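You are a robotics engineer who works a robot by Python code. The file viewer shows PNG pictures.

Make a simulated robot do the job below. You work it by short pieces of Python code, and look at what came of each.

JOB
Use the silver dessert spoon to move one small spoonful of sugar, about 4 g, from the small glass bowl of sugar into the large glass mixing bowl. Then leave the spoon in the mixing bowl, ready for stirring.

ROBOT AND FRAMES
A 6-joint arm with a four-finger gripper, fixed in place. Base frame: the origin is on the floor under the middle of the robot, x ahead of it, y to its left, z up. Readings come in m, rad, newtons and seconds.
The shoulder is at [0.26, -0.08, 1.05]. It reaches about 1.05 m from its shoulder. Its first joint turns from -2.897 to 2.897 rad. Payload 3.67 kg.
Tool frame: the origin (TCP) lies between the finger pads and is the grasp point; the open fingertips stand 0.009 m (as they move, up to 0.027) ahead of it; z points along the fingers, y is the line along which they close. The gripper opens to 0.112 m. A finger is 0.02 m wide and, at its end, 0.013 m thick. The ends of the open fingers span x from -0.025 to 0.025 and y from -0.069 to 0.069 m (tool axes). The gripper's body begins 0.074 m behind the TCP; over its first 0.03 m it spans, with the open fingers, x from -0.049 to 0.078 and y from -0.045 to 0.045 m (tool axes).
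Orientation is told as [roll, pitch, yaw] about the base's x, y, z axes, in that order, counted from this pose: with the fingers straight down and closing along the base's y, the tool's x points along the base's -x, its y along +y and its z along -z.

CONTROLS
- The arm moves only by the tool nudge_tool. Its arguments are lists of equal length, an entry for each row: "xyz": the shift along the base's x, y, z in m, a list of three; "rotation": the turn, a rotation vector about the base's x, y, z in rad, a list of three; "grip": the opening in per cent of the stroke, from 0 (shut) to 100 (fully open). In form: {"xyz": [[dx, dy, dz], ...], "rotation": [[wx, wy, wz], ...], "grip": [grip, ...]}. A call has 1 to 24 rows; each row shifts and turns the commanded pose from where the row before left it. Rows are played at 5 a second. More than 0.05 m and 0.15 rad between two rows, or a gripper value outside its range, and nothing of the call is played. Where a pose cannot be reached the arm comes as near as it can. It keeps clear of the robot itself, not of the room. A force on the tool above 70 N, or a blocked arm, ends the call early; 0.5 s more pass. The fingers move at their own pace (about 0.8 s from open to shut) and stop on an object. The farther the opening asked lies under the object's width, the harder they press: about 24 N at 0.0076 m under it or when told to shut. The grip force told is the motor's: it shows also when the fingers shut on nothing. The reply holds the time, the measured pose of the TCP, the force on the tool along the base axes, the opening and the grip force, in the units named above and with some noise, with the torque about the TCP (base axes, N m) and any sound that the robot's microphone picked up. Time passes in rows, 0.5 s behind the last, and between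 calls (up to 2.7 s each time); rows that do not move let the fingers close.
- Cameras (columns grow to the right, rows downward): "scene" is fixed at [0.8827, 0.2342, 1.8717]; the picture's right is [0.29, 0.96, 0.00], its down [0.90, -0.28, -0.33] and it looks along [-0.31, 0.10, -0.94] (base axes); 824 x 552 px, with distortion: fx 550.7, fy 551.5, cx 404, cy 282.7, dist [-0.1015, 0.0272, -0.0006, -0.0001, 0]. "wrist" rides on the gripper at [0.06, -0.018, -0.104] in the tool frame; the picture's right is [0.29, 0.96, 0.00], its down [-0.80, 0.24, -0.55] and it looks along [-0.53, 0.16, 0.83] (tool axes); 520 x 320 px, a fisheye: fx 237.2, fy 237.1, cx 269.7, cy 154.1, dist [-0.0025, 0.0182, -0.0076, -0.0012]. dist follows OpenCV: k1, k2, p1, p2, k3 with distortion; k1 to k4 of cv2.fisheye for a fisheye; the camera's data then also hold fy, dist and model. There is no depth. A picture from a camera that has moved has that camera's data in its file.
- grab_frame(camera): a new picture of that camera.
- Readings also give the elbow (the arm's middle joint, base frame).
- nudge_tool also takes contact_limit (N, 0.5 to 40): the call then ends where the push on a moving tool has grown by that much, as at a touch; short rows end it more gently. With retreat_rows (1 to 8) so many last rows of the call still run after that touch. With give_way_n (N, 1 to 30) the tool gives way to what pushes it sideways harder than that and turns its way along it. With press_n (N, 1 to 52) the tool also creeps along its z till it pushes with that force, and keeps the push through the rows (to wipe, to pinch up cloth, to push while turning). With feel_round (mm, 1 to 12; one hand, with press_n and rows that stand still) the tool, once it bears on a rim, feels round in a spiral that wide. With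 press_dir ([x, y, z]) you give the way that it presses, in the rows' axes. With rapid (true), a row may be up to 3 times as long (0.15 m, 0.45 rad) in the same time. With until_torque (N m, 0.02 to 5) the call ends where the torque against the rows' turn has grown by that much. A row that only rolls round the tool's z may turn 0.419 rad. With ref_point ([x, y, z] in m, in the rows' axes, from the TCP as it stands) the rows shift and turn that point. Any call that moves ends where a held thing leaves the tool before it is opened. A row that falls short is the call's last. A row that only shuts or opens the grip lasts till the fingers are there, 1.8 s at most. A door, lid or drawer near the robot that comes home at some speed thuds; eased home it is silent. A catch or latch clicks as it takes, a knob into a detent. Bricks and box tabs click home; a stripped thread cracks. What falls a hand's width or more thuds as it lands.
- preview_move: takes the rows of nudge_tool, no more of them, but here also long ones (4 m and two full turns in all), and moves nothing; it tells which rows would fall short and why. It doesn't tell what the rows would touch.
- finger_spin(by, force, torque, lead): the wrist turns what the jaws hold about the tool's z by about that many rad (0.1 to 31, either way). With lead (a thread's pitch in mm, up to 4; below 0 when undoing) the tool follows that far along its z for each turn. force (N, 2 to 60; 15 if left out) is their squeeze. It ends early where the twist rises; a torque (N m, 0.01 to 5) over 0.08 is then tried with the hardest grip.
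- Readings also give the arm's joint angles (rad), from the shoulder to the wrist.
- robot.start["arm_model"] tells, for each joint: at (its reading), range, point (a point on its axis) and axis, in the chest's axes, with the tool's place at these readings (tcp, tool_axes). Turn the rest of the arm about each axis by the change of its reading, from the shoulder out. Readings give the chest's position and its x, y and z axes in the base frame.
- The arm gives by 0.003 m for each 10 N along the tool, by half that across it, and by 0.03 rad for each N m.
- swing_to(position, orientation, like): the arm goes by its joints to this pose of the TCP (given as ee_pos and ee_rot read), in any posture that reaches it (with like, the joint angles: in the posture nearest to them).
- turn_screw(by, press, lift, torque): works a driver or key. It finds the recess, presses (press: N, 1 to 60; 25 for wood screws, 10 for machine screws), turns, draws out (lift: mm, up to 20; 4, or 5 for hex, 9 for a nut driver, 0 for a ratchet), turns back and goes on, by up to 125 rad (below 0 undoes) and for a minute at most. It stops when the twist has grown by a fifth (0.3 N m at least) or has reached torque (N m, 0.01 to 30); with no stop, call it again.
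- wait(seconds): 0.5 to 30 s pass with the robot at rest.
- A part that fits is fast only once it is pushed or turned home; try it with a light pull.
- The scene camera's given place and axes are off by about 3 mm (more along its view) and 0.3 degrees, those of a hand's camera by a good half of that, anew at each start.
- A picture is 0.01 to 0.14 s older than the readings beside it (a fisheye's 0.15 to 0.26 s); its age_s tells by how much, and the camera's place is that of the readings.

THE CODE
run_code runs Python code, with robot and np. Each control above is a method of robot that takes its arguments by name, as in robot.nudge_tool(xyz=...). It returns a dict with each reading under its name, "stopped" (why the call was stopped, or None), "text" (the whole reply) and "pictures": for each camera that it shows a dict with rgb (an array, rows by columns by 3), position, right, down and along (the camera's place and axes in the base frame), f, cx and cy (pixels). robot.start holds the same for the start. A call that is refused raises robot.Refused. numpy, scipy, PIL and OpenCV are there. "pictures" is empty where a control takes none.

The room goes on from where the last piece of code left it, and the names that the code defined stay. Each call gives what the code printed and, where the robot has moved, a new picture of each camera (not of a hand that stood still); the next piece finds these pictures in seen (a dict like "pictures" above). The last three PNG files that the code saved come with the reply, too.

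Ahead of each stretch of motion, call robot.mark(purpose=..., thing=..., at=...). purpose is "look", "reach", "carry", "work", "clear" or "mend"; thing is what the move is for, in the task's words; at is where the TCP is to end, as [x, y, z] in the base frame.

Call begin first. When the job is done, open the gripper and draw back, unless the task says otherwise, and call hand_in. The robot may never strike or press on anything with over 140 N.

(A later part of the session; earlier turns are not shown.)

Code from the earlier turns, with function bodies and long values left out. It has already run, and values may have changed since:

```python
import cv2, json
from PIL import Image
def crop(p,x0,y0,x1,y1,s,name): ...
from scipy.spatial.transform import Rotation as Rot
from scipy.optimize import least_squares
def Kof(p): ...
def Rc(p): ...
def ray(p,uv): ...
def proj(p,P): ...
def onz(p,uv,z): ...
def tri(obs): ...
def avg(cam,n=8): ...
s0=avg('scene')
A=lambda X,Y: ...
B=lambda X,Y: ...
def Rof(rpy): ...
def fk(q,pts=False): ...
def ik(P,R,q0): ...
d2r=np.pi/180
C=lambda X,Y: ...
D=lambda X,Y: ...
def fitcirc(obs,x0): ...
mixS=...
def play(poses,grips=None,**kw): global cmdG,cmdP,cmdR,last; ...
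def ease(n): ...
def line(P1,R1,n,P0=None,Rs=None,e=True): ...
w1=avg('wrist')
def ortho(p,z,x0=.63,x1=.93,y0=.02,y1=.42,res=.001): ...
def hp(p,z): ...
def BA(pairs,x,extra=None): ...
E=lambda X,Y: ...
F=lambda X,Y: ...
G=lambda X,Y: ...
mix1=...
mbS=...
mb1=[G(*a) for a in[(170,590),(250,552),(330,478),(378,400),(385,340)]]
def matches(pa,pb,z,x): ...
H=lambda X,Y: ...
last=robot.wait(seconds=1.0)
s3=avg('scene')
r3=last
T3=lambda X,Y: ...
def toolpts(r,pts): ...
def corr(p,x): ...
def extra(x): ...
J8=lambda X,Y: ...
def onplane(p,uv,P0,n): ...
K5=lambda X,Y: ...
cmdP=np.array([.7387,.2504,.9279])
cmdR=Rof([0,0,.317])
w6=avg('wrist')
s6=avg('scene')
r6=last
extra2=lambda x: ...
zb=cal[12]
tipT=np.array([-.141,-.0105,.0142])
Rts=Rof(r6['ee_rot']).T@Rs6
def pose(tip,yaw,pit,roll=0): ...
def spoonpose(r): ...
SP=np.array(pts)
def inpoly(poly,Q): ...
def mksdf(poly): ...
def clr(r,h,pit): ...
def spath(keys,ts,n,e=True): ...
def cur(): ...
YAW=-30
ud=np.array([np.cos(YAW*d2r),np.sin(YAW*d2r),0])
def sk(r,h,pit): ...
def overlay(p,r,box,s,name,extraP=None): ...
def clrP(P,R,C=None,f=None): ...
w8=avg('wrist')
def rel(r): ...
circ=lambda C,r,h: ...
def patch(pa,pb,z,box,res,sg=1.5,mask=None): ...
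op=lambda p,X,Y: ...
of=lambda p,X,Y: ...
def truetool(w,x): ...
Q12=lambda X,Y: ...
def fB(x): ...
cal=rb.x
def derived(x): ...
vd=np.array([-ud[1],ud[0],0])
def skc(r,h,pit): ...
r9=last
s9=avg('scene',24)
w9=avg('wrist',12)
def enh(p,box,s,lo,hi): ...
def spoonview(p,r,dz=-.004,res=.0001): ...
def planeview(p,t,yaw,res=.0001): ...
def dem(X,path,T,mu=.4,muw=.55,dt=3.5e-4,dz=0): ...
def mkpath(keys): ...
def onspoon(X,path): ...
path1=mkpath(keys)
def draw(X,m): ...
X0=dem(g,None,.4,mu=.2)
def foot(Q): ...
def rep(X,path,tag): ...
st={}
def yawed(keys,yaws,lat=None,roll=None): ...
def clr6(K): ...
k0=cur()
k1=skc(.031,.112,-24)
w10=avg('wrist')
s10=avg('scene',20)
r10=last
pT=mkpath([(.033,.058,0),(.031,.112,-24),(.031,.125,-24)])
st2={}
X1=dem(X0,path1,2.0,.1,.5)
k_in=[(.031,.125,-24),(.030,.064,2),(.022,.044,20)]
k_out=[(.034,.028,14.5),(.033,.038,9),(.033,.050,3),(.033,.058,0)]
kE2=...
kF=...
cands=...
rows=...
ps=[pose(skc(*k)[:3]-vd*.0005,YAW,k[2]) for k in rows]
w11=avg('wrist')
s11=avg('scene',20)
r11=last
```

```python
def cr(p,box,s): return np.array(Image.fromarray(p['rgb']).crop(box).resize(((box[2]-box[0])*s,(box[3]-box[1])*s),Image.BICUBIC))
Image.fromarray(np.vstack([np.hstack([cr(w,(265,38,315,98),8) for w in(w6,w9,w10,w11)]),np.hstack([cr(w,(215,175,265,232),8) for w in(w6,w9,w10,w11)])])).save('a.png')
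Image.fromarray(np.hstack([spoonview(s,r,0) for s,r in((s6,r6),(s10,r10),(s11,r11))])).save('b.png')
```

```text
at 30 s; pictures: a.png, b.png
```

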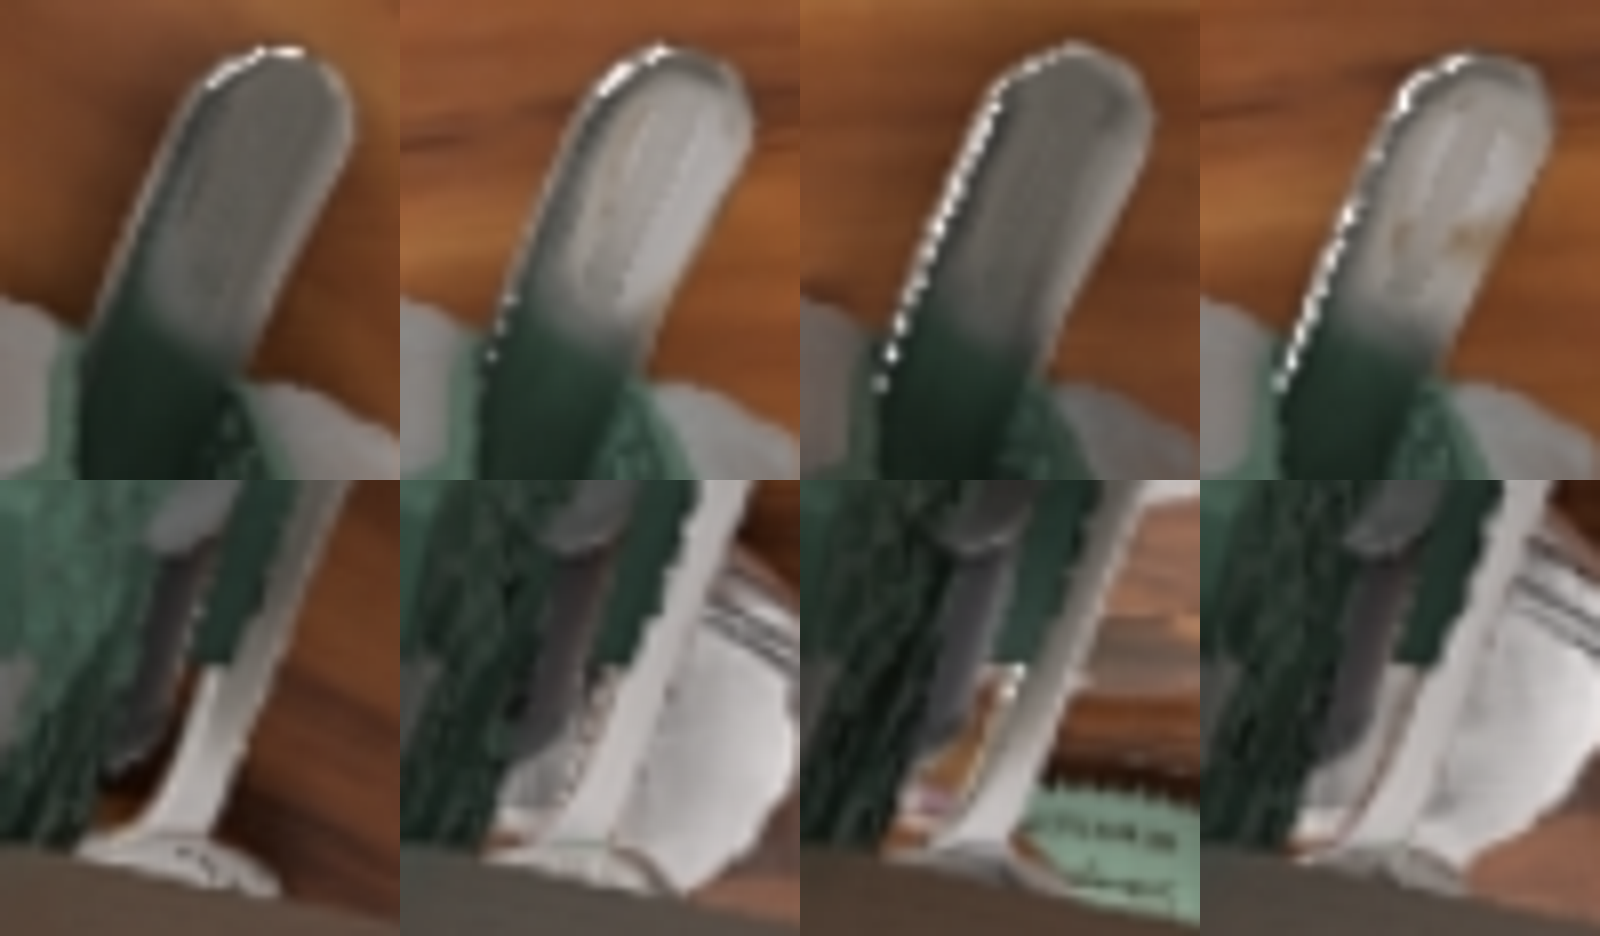

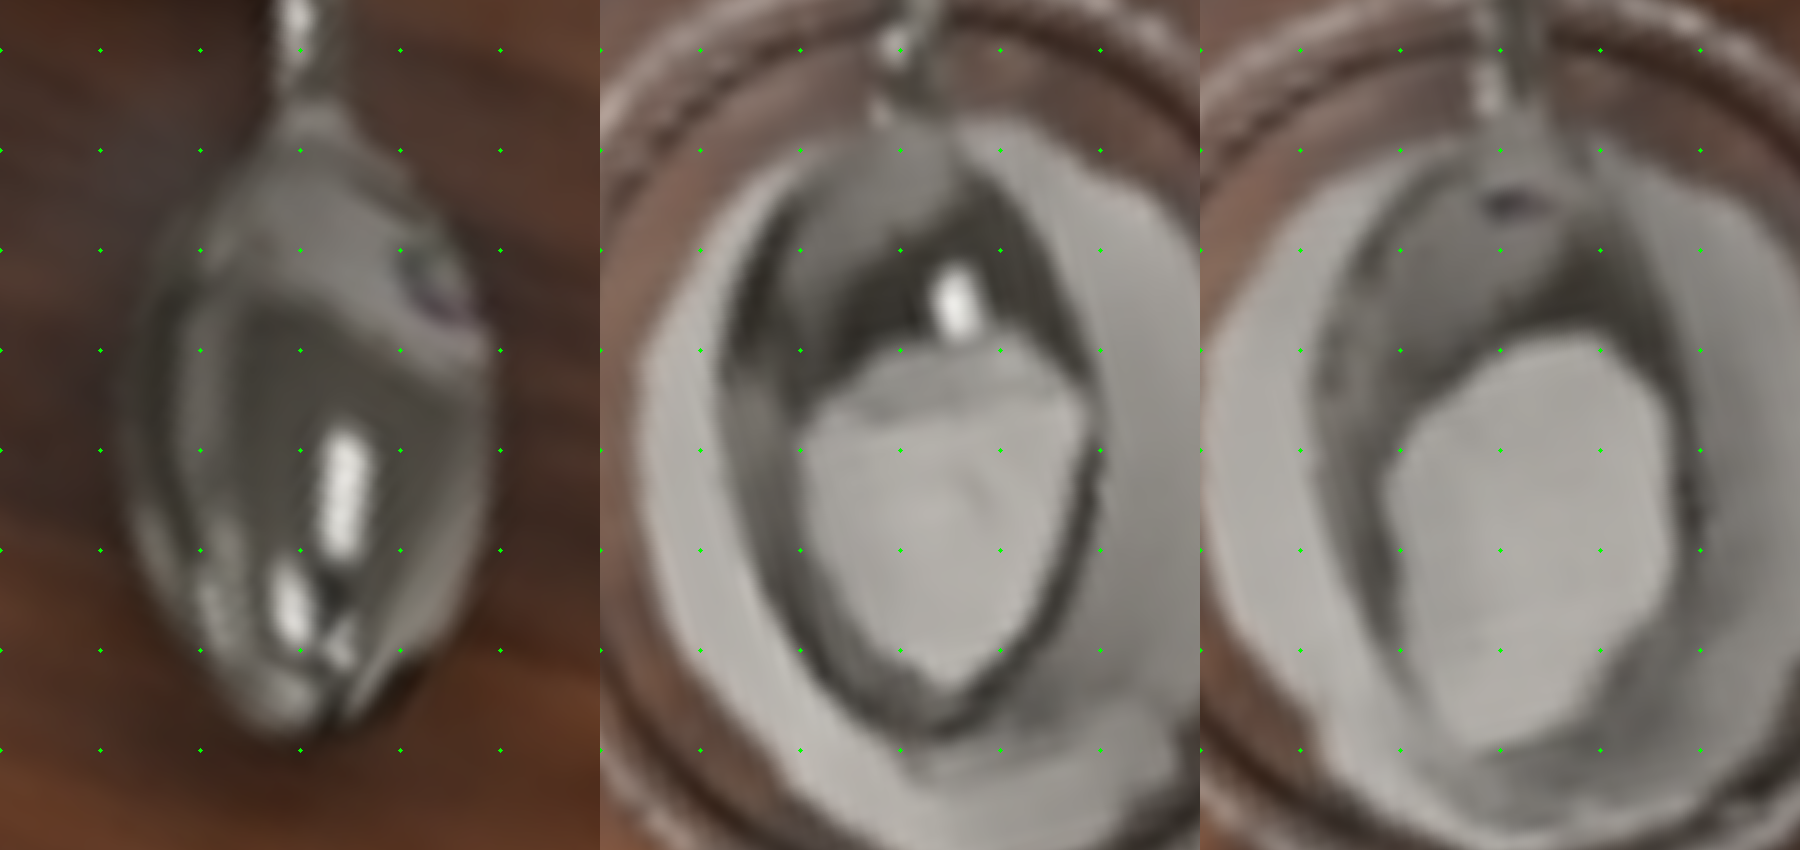

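```python
cs,c1,c8=[corr(p,cal) for p in(s0,w1,w8)]
G7=lambda X,Y:np.array([320+X/7-.5,10+Y/7-.5])
mix8=[G7(*a) for a in[(320,107),(235,135),(197,215),(400,122),(545,200),(678,318),(760,435),(848,630),(853,740),(825,825),(750,862)]]
mr=fitcirc([(cs,mixS),(c1,mix1[2:]),(c8,mix8)],[.63,.55,.96,.1]);mb=fitcirc([(cs,mbS),(c1,mb1)],[.63,.55,.87,.05]);print(mr,mb)
MB=np.array([.6178,.5445,.8635])
profM=[(-.001,0),(.050,0),(.064,.008),(.073,.017),(.081,.027),(.088,.037),(.094,.047),(.098,.057),(.102,.067),(.106,.077),(.109,.087),(.110,.0965),(.117,.0965),(.117,-.02),(-.001,-.02)]
sdfM=mksdf(profM)
def mk(r,h,pit,lat=0): return np.r_[MB+ud*r+vd*lat+[0,0,h],YAW,pit,0]
k0=cur();k3=mk(.025,.145,0)
ka=k0+[-.012,.022,.04,0,-3,0];kb=k0*.4+k3*.6;kb[2]=1.035;kb[4]=-6
ps=spath([k0,ka,kb,k3],[0,.11,.62,1],18)
print([round(min(clrP(*p),clrP(*p,MB,sdfM)),3) for p in ps])
play(ps,preview=True)
robot.mark(purpose='carry',thing='spoonful of sugar',at=ps[-1][0].round(4).tolist())
play(ps)
w12=avg('wrist');s12=avg('scene',20);r12=last
crop(s12,440,180,640,350,6,'a.png');crop(s12,320,310,520,480,6,'c.png')
Image.fromarray(np.hstack([spoonview(s11,r11,0),spoonview(s12,r12,0)])).save('b.png')
```

```text
(array([0.619 , 0.5439, 0.9597, 0.1155]), np.float64(0.0031423017585088947)) (array([0.6181, 0.5462, 0.8591, 0.0502]), np.float64(0.0014093478152524125))
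[np.float64(0.017), np.float64(0.027), np.float64(0.042), np.float64(0.048), np.float64(0.054), np.float64(0.065), np.float64(0.069), np.float64(0.044), np.float64(0.036), np.float64(0.041), np.float64(0.045), np.float64(0.045), np.float64(0.041), np.float64(0.039), np.float64(0.037), np.float64(0.035), np.float64(0.034), np.float64(0.033)]
every row is in reach
clock: 34.5
ee_pos: [0.5139, 0.603, 1.023]
ee_rot: [0.0, 0.005, -0.446]
force: [-0.6, -0.4, -0.4]
wrist_torque: [0.02, 0.03, -0.02]
grip_width: 0.0107
grasp_force: 23.7
joint angles: [-1.309, 0.855, 0.0, 0.918, 0.003, 1.367, 1.754]
elbow: [0.3483, 0.2559, 1.2998]
joints allow a turn about the tool's z of: [1.222, -4.712]
chest position: [0.2608, 0.0017, 1.0492]
chest axes: [[1.0, 0.0, -0.0013], [0.0, 1.0, -0.0016], [0.0013, 0.0016, 1.0]]
at 34 s; pictures: scene, wrist, a.png, c.png, b.png
```

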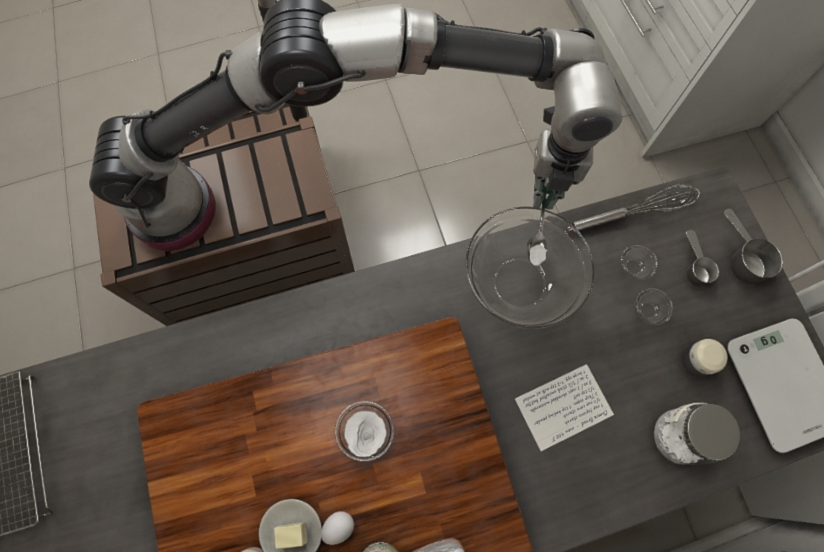

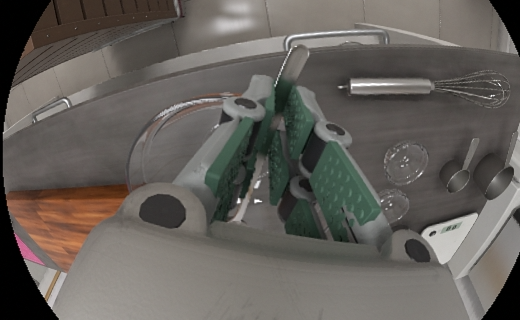

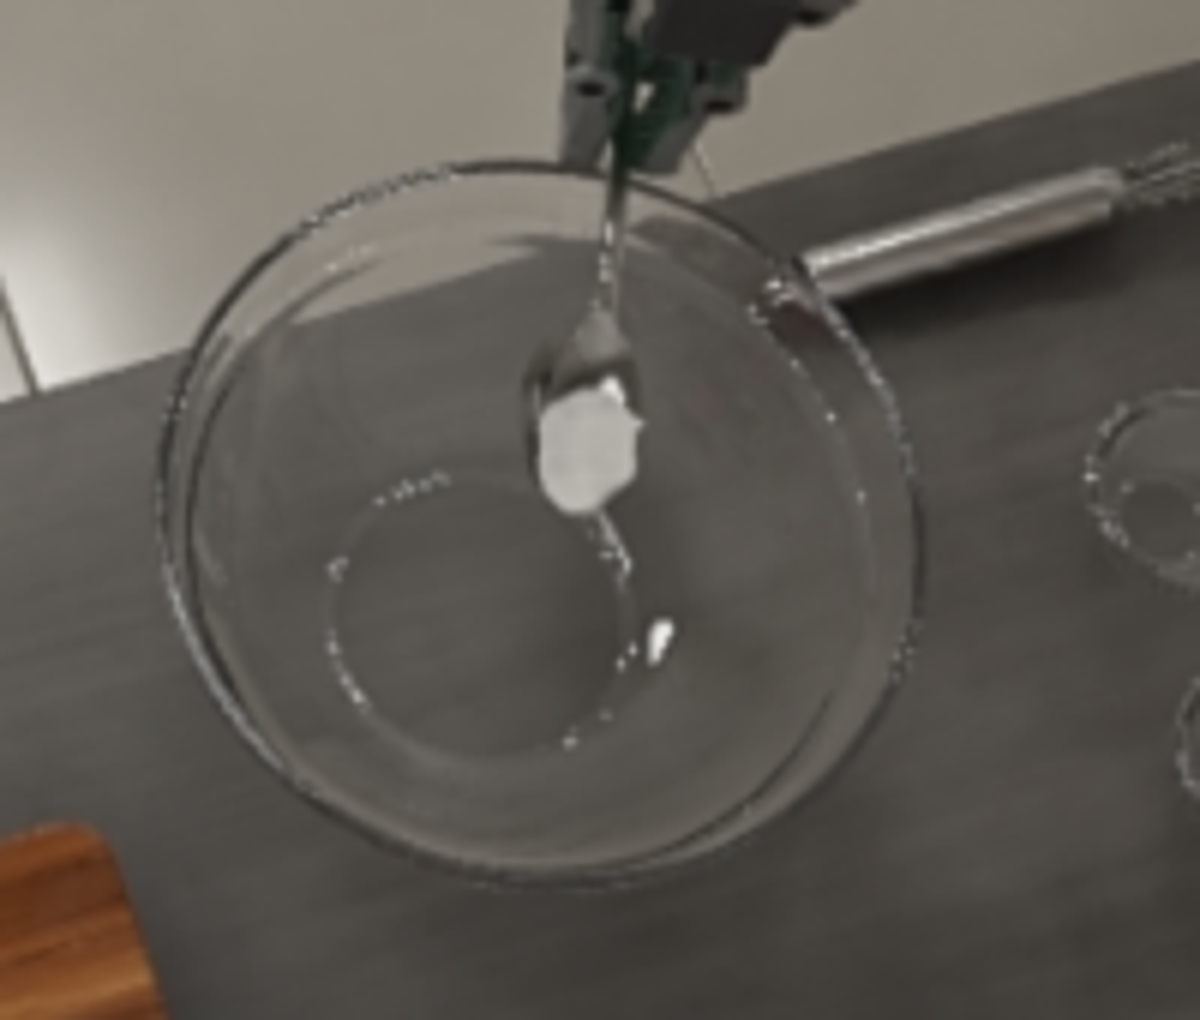

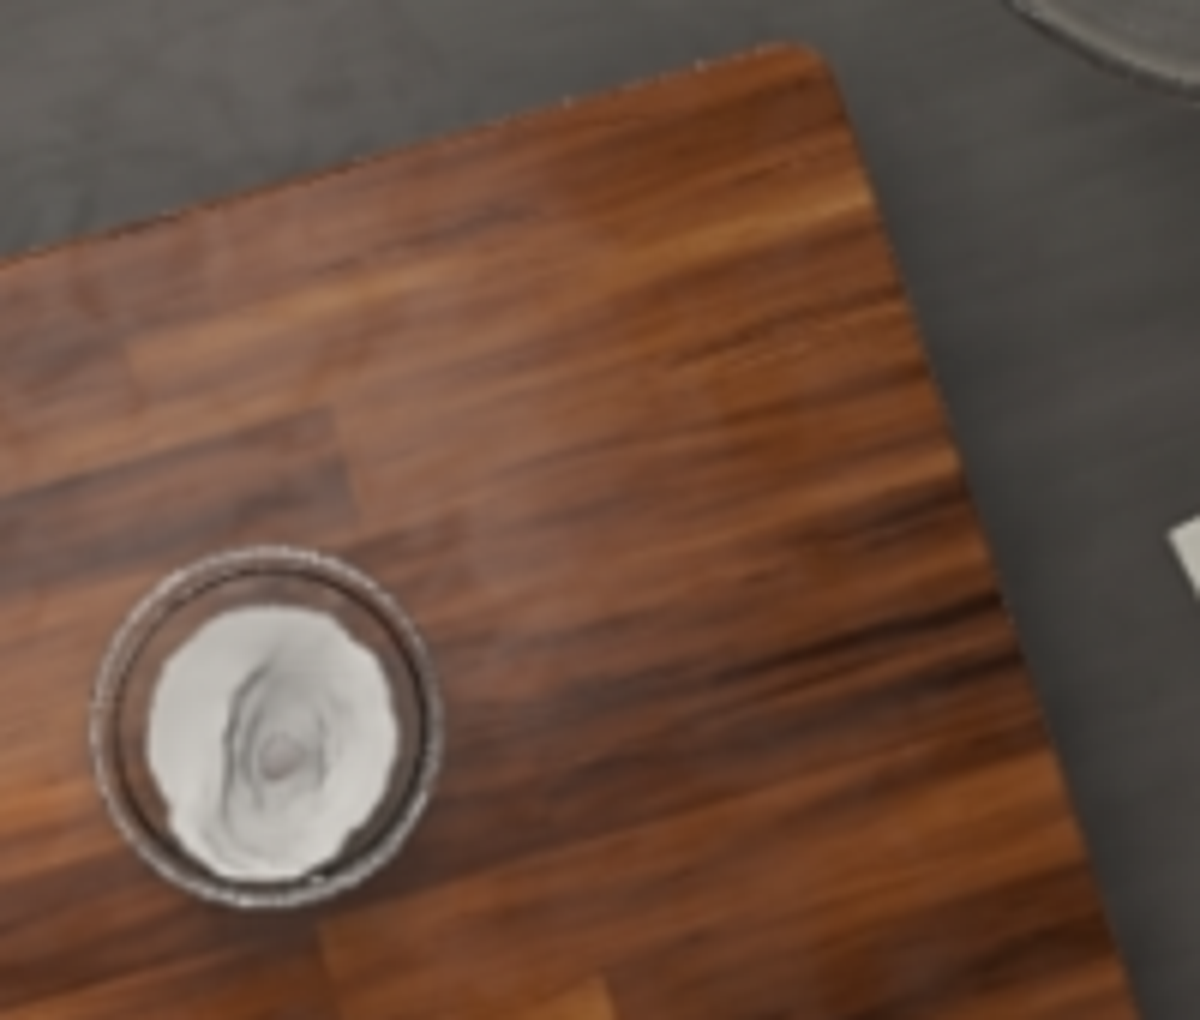

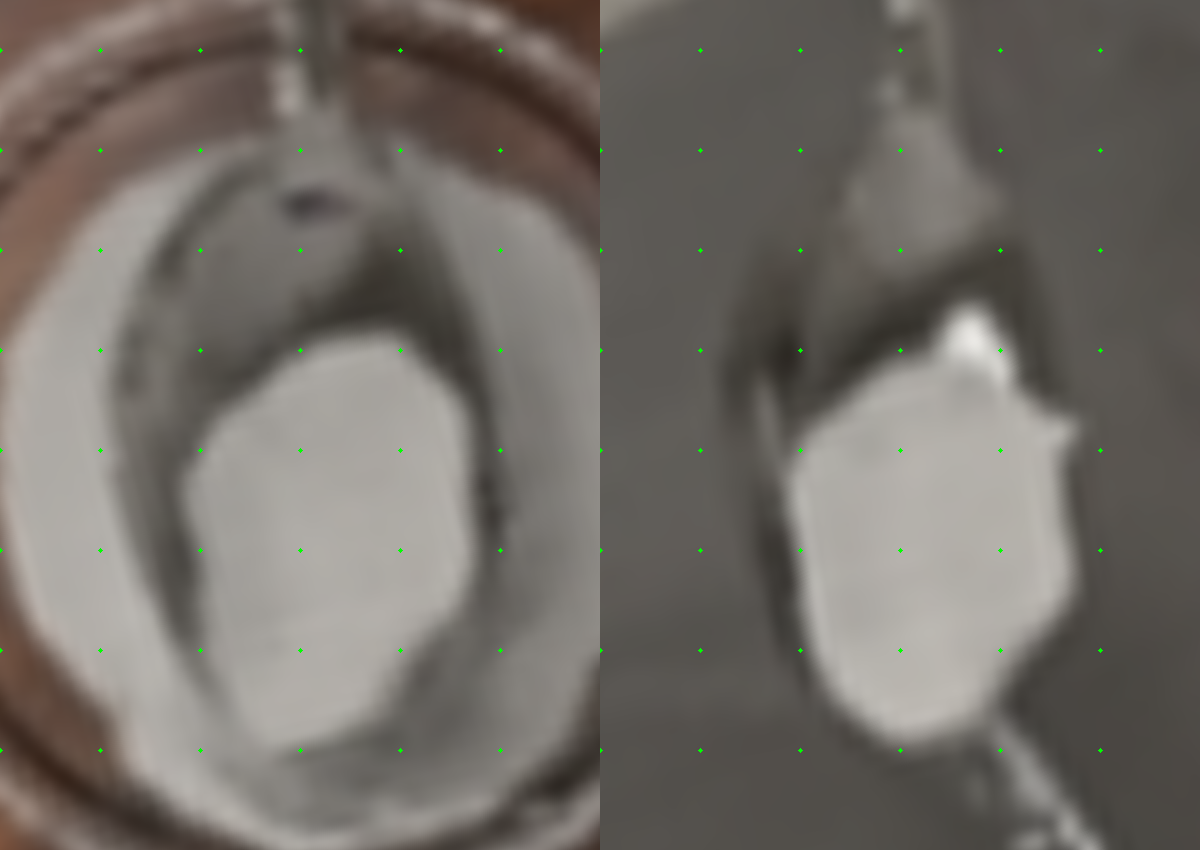

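```python
def intool(s,r):
    c=dict(corr(s,cal));R=Rof(r['ee_rot']);c['position']=(c['position']-r['ee_pos'])@R
    for k in('right','down','along'): c[k]=c[k]@R
    return c
print('box corner a',tri([(intool(s3,r3),A(692,318)),(intool(s6,r6),A(470,565)),(intool(s9,r9),(359.5,383))]))
print('box corner b',tri([(intool(s3,r3),A(773,215)),(intool(s6,r6),A(570,488)),(intool(s9,r9),(380,384.5))]))
def box(x,y,z): return np.array(np.meshgrid(np.linspace(*x,9),np.linspace(*y,9),np.linspace(*z,25))).reshape(3,-1).T
BODY=np.r_[box((-.055,.08),(-.05,.05),(-.3,-.074)),box((-.085,-.04),(-.03,.03),(-.17,-.07)),box((-.027,.027),(-.04,.04),(-.074,-.01))]
def clrB(P,R):
    Q=BODY@R.T+P-MB;return sdfM(np.c_[np.hypot(Q[:,0],Q[:,1]),Q[:,2]]).min()
pourkeys=[cur(),mk(.016,.09,22),mk(.004,.050,45),mk(-.004,.042,65),mk(-.008,.048,80)]
ps=spath(pourkeys,[0,.25,.5,.78,1],20)
print([round(clrP(*p,MB,sdfM),3) for p in ps]);print([round(clrB(*p),3) for p in ps])
play(ps,preview=True)
q,e=ik(*ps[-1],[-.8,1.,0,.8,1.2,1.7,1.1]);print(q,e,np.array(fk(q,True)[2]))
```

```text
box corner a (array([-0.0479, -0.0163, -0.0905]), [array([0.4, 0.6]), array([ 0.1, -0.1]), array([ 0.2, -0.6])])
box corner b (array([-0.0479,  0.0145, -0.1042]), [array([0.3, 0.5]), array([ 0. , -0.3]), array([ 0. , -0.4])])
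[np.float64(0.033), np.float64(0.032), np.float64(0.03), np.float64(0.028), np.float64(0.027), np.float64(0.025), np.float64(0.025), np.float64(0.024), np.float64(0.026), np.float64(0.031), np.float64(0.038), np.float64(0.044), np.float64(0.042), np.float64(0.042), np.float64(0.043), np.float64(0.044), np.float64(0.045), np.float64(0.047), np.float64(0.048), np.float64(0.048)]
[np.float64(0.073), np.float64(0.072), np.float64(0.07), np.float64(0.068), np.float64(0.065), np.float64(0.063), np.float64(0.062), np.float64(0.061), np.float64(0.061), np.float64(0.065), np.float64(0.07), np.float64(0.069), np.float64(0.059), np.float64(0.05), np.float64(0.042), np.float64(0.036), np.float64(0.031), np.float64(0.028), np.float64(0.026), np.float64(0.026)]
every row is in reach
[-0.7811  1.0763  0.      0.7525  1.335   1.7808  1.185 ] 8.444037231545709e-10 [[ 0.2607 -0.0796  0.8991]
 [ 0.2607 -0.0796  1.0491]
 [ 0.3402 -0.0008  1.1095]
 [ 0.5393  0.1965  1.215 ]
 [ 0.6292  0.2856  1.2231]
 [ 0.804   0.4362  1.0929]
 [ 0.7442  0.4706  1.0813]]
at 34 s; pictures: scene, wrist
```

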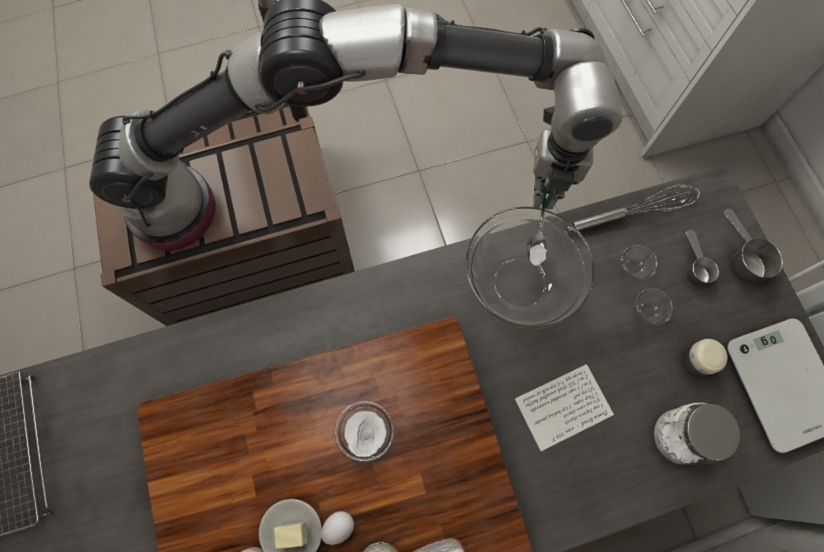

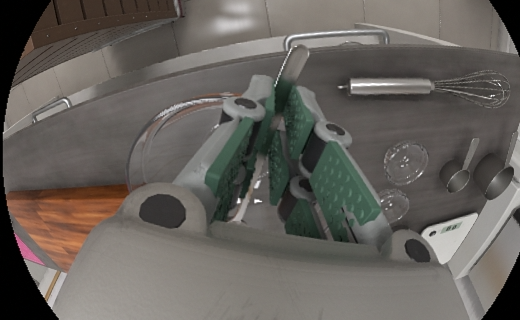

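```python
BODY=np.r_[box((-.055,.08),(-.05,.05),(-.3,-.074)),box((-.027,.027),(-.04,.04),(-.074,-.01))]
pourkeys=[cur(),mk(.016,.09,22),mk(.003,.042,45),mk(-.006,.028,65),mk(-.010,.030,80)]
ps=spath(pourkeys,[0,.25,.5,.78,1],20);ps+=ps[-1:]*2
print(min(clrP(*p,MB,sdfM) for p in ps),min(clrB(*p) for p in ps))
robot.mark(purpose='work',thing='sugar into the large glass mixing bowl',at=ps[-1][0].round(4).tolist())
play(ps)
w13=avg('wrist');s13=avg('scene',20);r13=last
crop(s13,440,180,640,350,6,'a.png');crop(w13,150,20,390,240,4,'b.png')
```

```text
0.021079536608069275 0.03533292027928582
clock: 39.1
ee_pos: [0.5992, 0.5547, 1.0347]
ee_rot: [0.422, 1.387, -0.1]
force: [-0.1, -0.3, 0.4]
mean force: [-0.34, -0.15, -0.51]
wrist_torque: [-0.01, 0.0, 0.0]
grip_width: 0.0107
grasp_force: 23.6
joint angles: [-0.785, 1.087, 0.0, 0.778, 1.33, 1.766, 1.154]
elbow: [0.5378, 0.1983, 1.213]
joints allow a turn about the tool's z of: [1.745, -4.014]
chest position: [0.2611, 0.0013, 1.0491]
chest axes: [[1.0, 0.0, -0.0017], [0.0, 1.0, -0.0012], [0.0017, 0.0012, 1.0]]
at 39 s; pictures: scene, wrist, a.png, b.png
```

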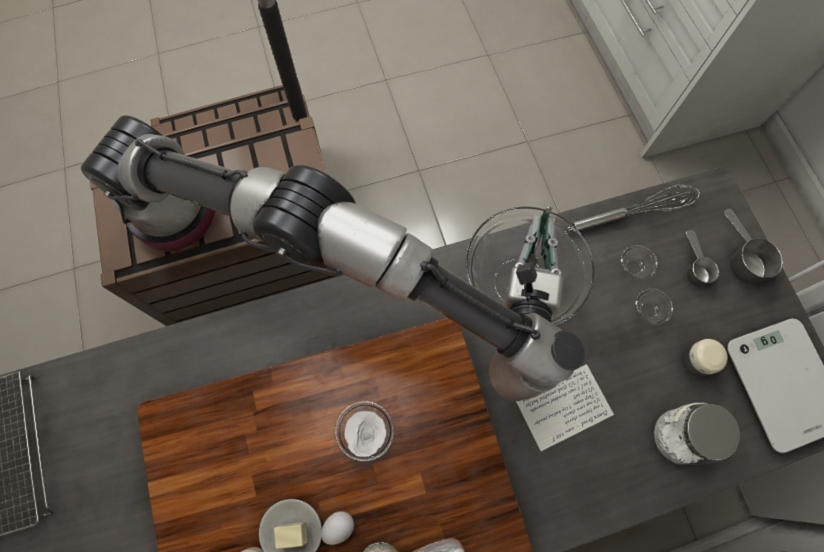

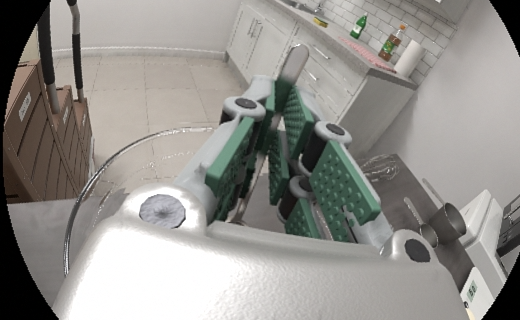

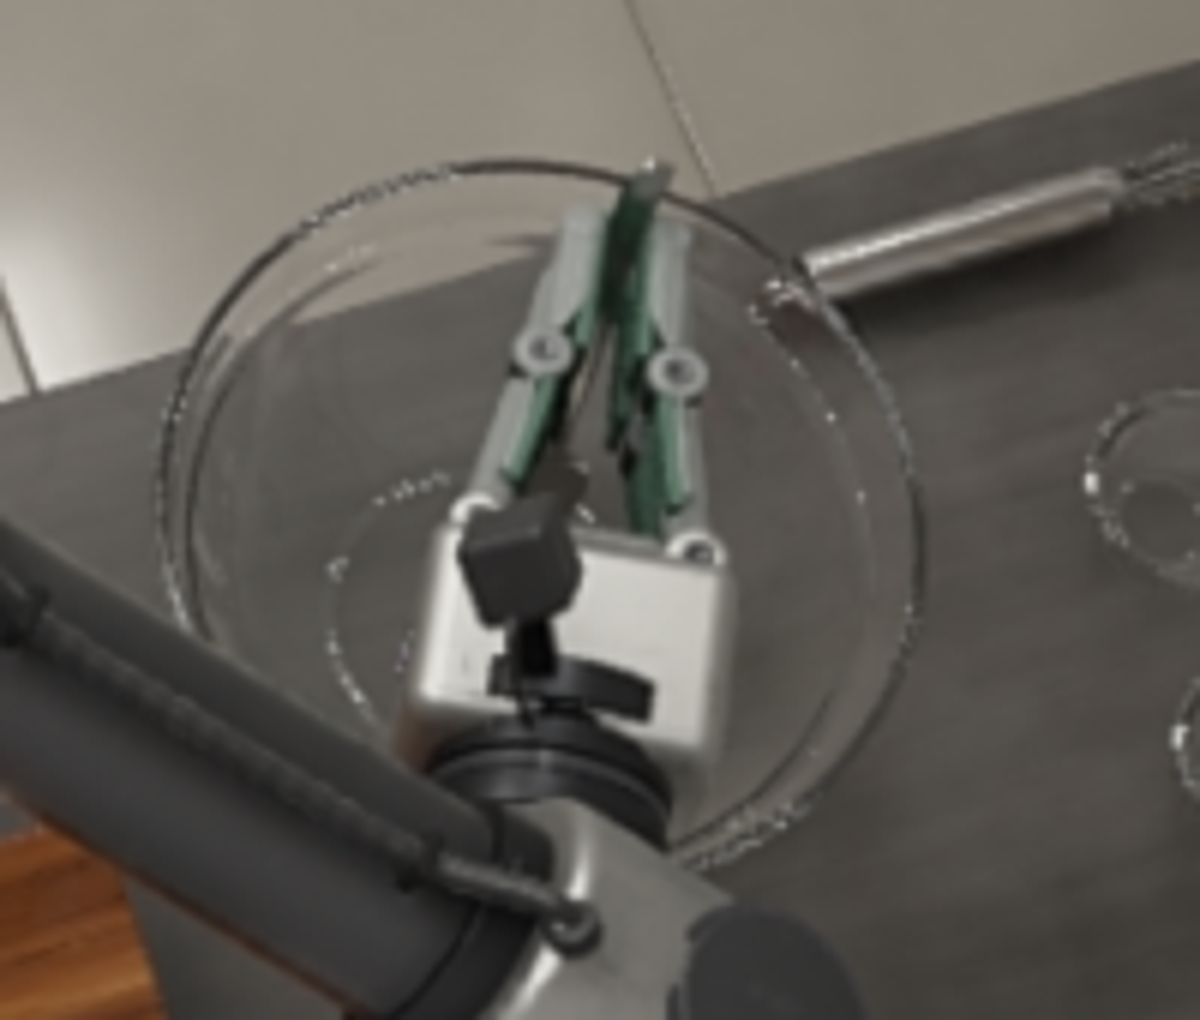

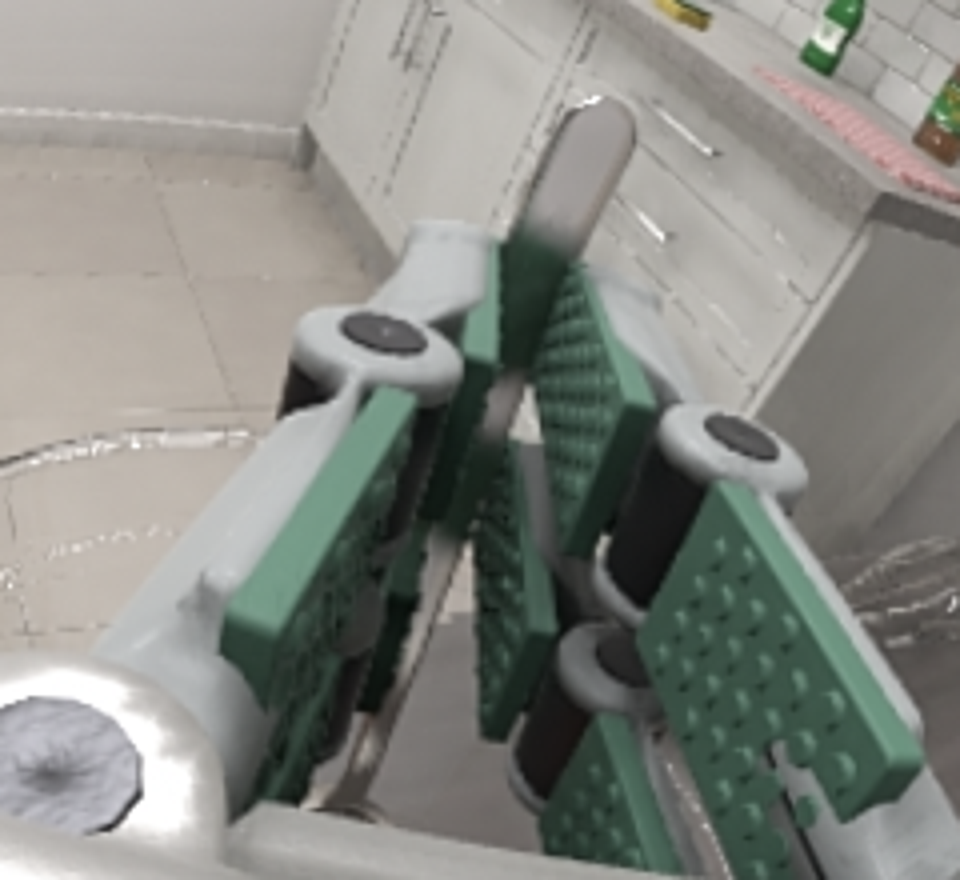

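```python
ps=spath([cur(),mk(.016,.030,58),mk(.039,.017,38)],[0,.5,1],11)
print([round(clrP(*p,MB,sdfM),3) for p in ps],min(clrB(*p) for p in ps))
robot.mark(purpose='carry',thing='silver dessert spoon',at=pose(mk(.039,.002,37.5)[:3],YAW,37.5)[0].round(4).tolist())
play(ps)
w14=avg('wrist');s14=avg('scene',20);r14=last
t,e=spoonpose(r14);print((t-MB)@ud,(t-MB)@vd,(t-MB)[2],e)
overlay(s14,r14,(460,180,610,330),7,'a.png');overlay(w14,r14,(60,0,500,260),3,'b.png',np.r_[circ(MB,.1155,.0962),circ(MB,.110,.0962)]);crop(w14,210,10,380,130,7,'c.png')
```

```text
[np.float64(0.03), np.float64(0.03), np.float64(0.03), np.float64(0.03), np.float64(0.03), np.float64(0.03), np.float64(0.027), np.float64(0.023), np.float64(0.02), np.float64(0.015), np.float64(0.013)] 0.03715124648157133
clock: 41.7
ee_pos: [0.5608, 0.5745, 0.9779]
ee_rot: [0.062, 0.672, -0.42]
force: [-0.2, -0.5, 0.1]
wrist_torque: [-0.04, 0.02, 0.0]
grip_width: 0.0107
grasp_force: 24.0
joint angles: [-1.011, 0.911, 0.0, 0.953, 0.689, 1.367, 1.276]
elbow: [0.4529, 0.2259, 1.2759]
joints allow a turn about the tool's z of: [1.571, -4.189]
chest position: [0.261, 0.0015, 1.0491]
chest axes: [[1.0, 0.0, -0.0015], [0.0, 1.0, -0.0014], [0.0015, 0.0014, 1.0]]
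0.03720242165699862 -0.0016110700218333878 0.015019723542568975 [ -0.089   38.2981 -29.9454]
at 42 s; pictures: scene, wrist, a.png, b.png, c.png
```

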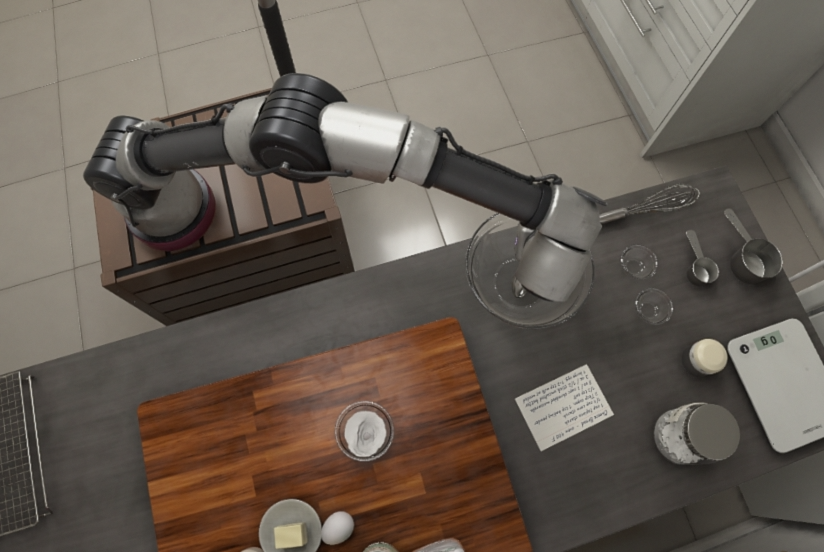

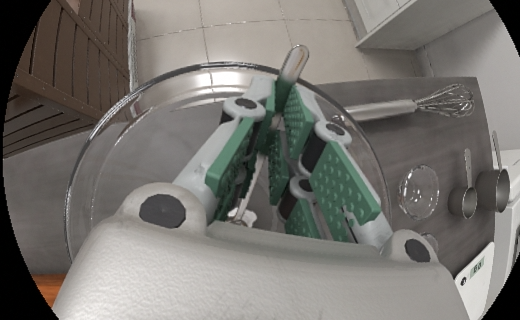

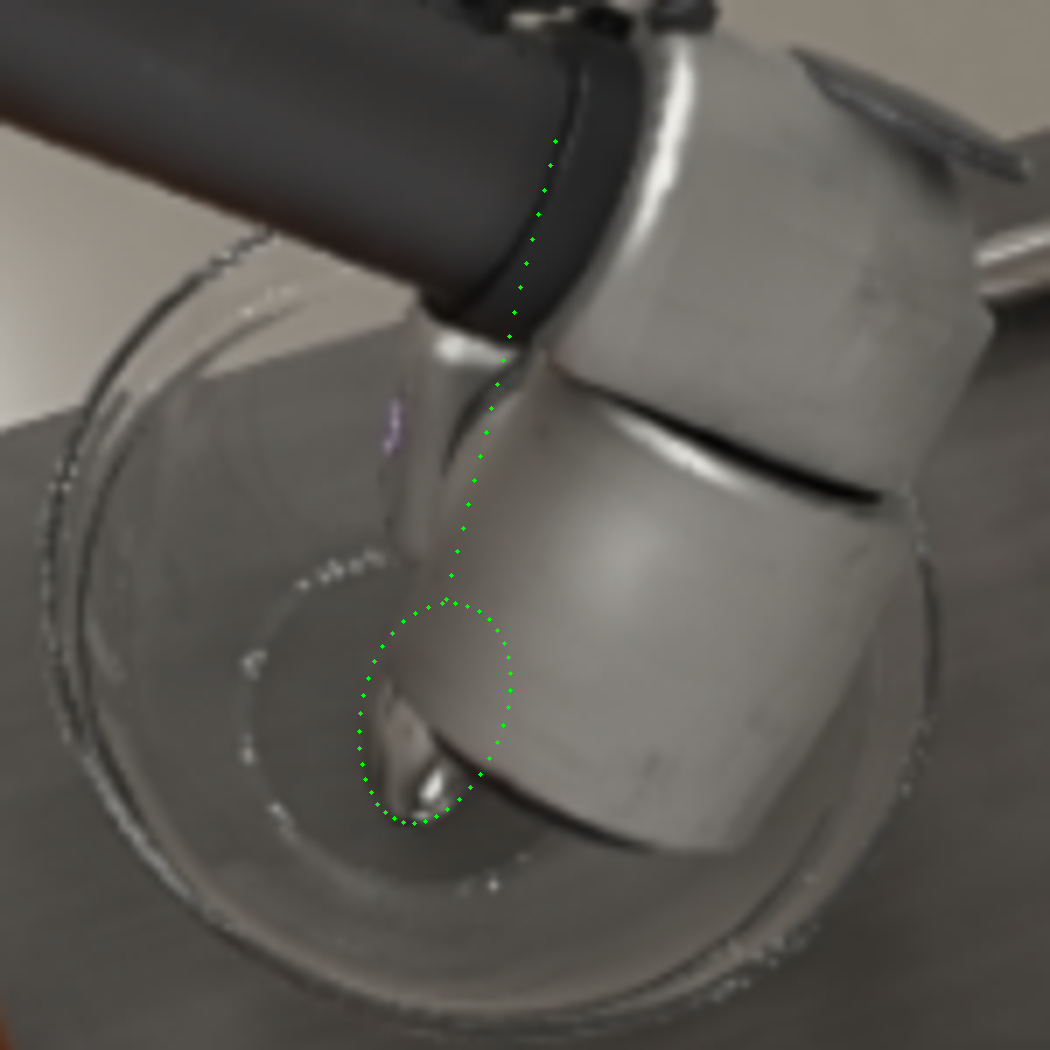

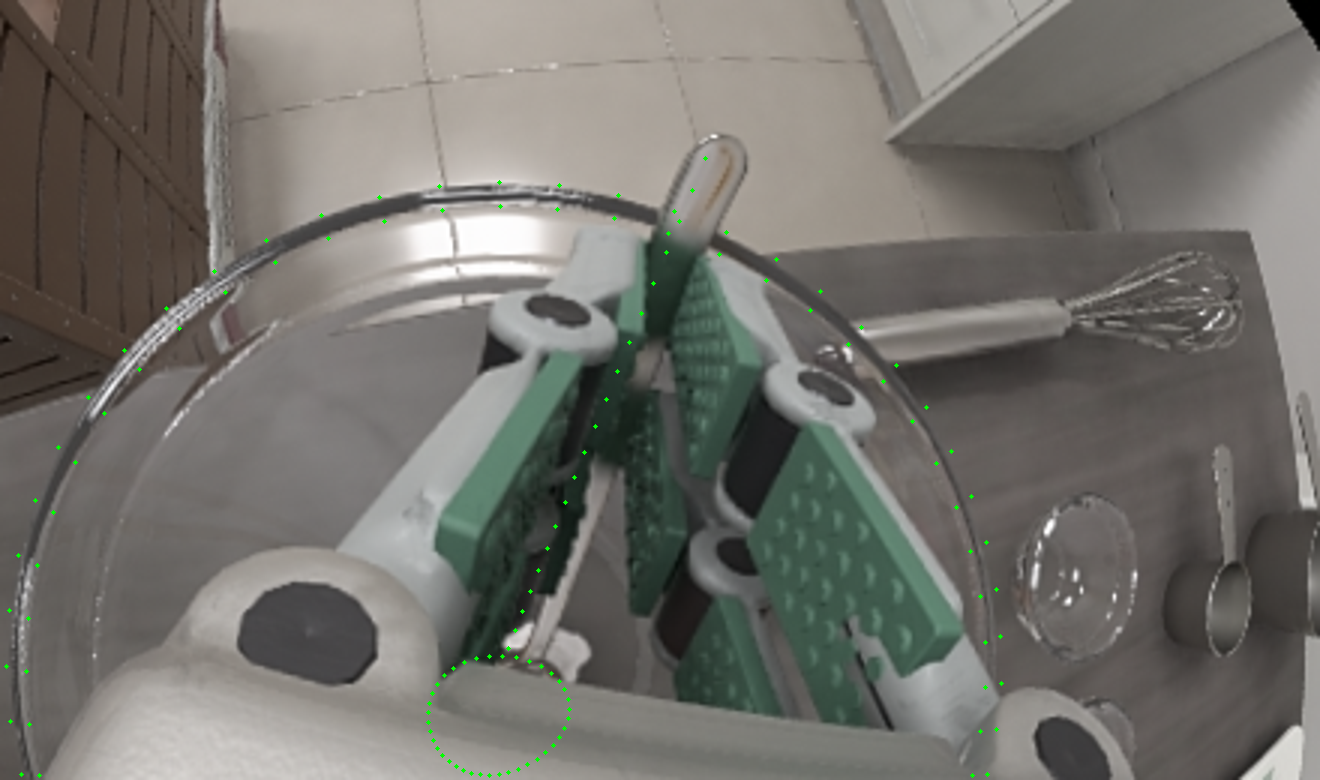

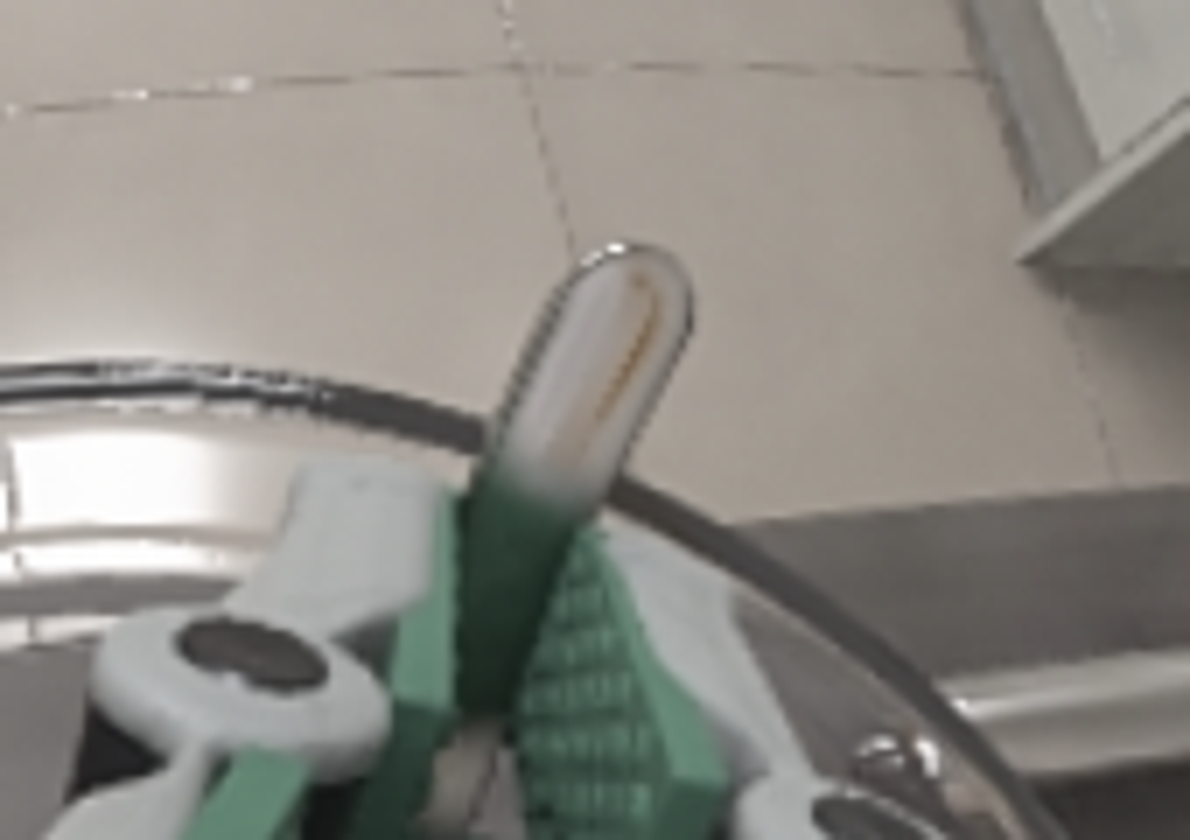

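```python
U3=lambda X,Y:np.array([60+X/3-.5,Y/3-.5]);U7=lambda X,Y:np.array([210+X/7-.5,10+Y/7-.5])
rim14=[U3(*a) for a in[(20,760),(11,660),(25,540),(62,445),(120,355),(215,272),(320,218),(420,190),(850,325),(915,405),(965,500),(990,590),(996,670)]]+[U7(*a) for a in[(130,358),(330,380),(480,415),(630,475),(760,555),(900,670)]]
c14=corr(w14,cal)
def fr(x,R): return np.linalg.norm(onz(c14,rim14,x[2])[:,:2]-x[:2],axis=1)-R
r_=least_squares(fr,[.618,.544,.96],args=(.1155,));print(r_.x,r_.fun.round(4))
print(fitcirc([(cs,mixS),(c14,rim14)],[.63,.55,.96,.1]))
o=[ortho(corr(p,cal),.865,.55,.69,.475,.615,.0002) for p in(w14,s14)]
for im in o:
    for i in range(0,700,50):
        for j in range(0,700,50): cv2.circle(im,(i,j),1,(0,255,0),-1)
Image.fromarray(np.hstack(o)).save('a.png')
RC=r_.x
for n,p in(('hend',[.0475,.0024,.027]),('fingerL',[.025,-.019,.027]),('fingerR',[.025,.019,.027])):
    d=toolpts(r14,p)-RC;print(n,d@ud,d@vd,np.hypot(*d[:2]),d[2])
```

```text
[0.6176 0.5439 0.9577] [ 0.0001 -0.0006 -0.0002 -0.0002  0.0005  0.0001  0.      0.0004 -0.0001 -0.0005 -0.0001  0.0004  0.0007  0.0004  0.0001  0.0003  0.0003 -0.0005 -0.0012]
(array([0.6184, 0.5442, 0.9583, 0.1155]), np.float64(0.0020837460003563513))
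hend -0.11848570821329411 -0.0033703775802062567 0.11853363444963218 0.028767235322535556
fingerL -0.09958435621055493 -0.02287920150803034 0.10217877403607731 0.013722147040252097
fingerR -0.10204858598170083 0.014996021212684183 0.10314453234697349 0.015564720102920204
at 42 s; pictures: a.png
```

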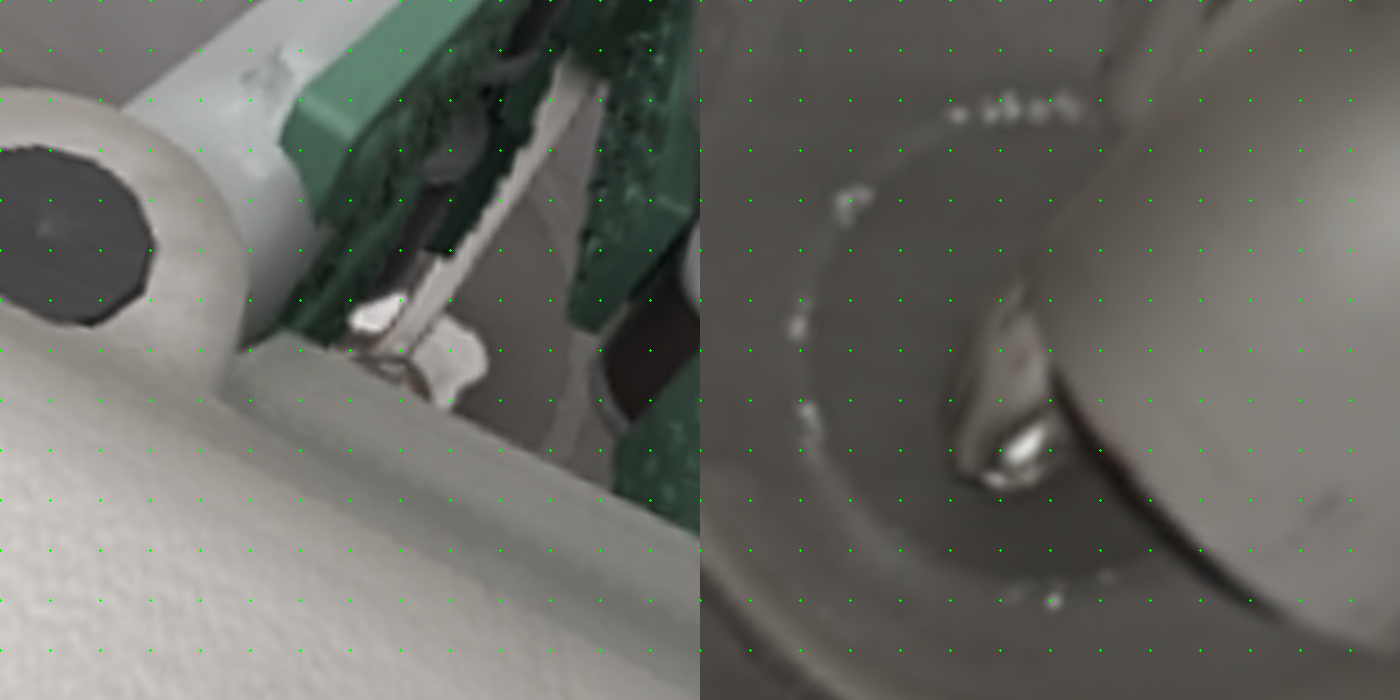

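```python
hT=np.array([.0475,.0024,.027])
def pose_h(hp_,yaw,pit,roll=0):
    R=Rot.from_euler('xyz',[roll*d2r,pit*d2r,yaw*d2r]).as_matrix()@Rts.T;return np.array(hp_)-R@hT,R
h0=cmdP+cmdR@hT
ps=[pose_h(h0,YAW+18*t,38-9*t) for t in ease(5)]
print([round(clrP(*p,MB,sdfM),3) for p in ps])
robot.mark(purpose='look',thing='sugar in the large glass mixing bowl',at=ps[-1][0].round(4).tolist())
play(ps)
w15=avg('wrist');s15=avg('scene',20);r15=last
o=[ortho(corr(p,cal),.865,.55,.69,.475,.615,.0002) for p in(w15,s15)]
for im in o:
    for i in range(0,700,50):
        for j in range(0,700,50): cv2.circle(im,(i,j),1,(0,255,0),-1)
Image.fromarray(np.hstack(o)).save('a.png');crop(s15,440,180,640,350,6,'b.png')
```

```text
[np.float64(0.012), np.float64(0.012), np.float64(0.012), np.float64(0.012), np.float64(0.011)]
clock: 43.1
ee_pos: [0.5665, 0.5916, 0.9879]
ee_rot: [0.042, 0.513, -0.123]
force: [0.3, -1.6, -0.1]
wrist_torque: [0.0, -0.02, 0.01]
grip_width: 0.0107
grasp_force: 23.8
joint angles: [-1.075, 1.073, 0.0, 0.574, 0.492, 1.642, 1.206]
elbow: [0.4454, 0.2618, 1.2176]
joints allow a turn about the tool's z of: [1.745, -4.189]
chest position: [0.261, 0.0016, 1.0491]
chest axes: [[1.0, 0.0, -0.0015], [0.0, 1.0, -0.0016], [0.0015, 0.0016, 1.0]]
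at 43 s; pictures: scene, wrist, a.png, b.png
```

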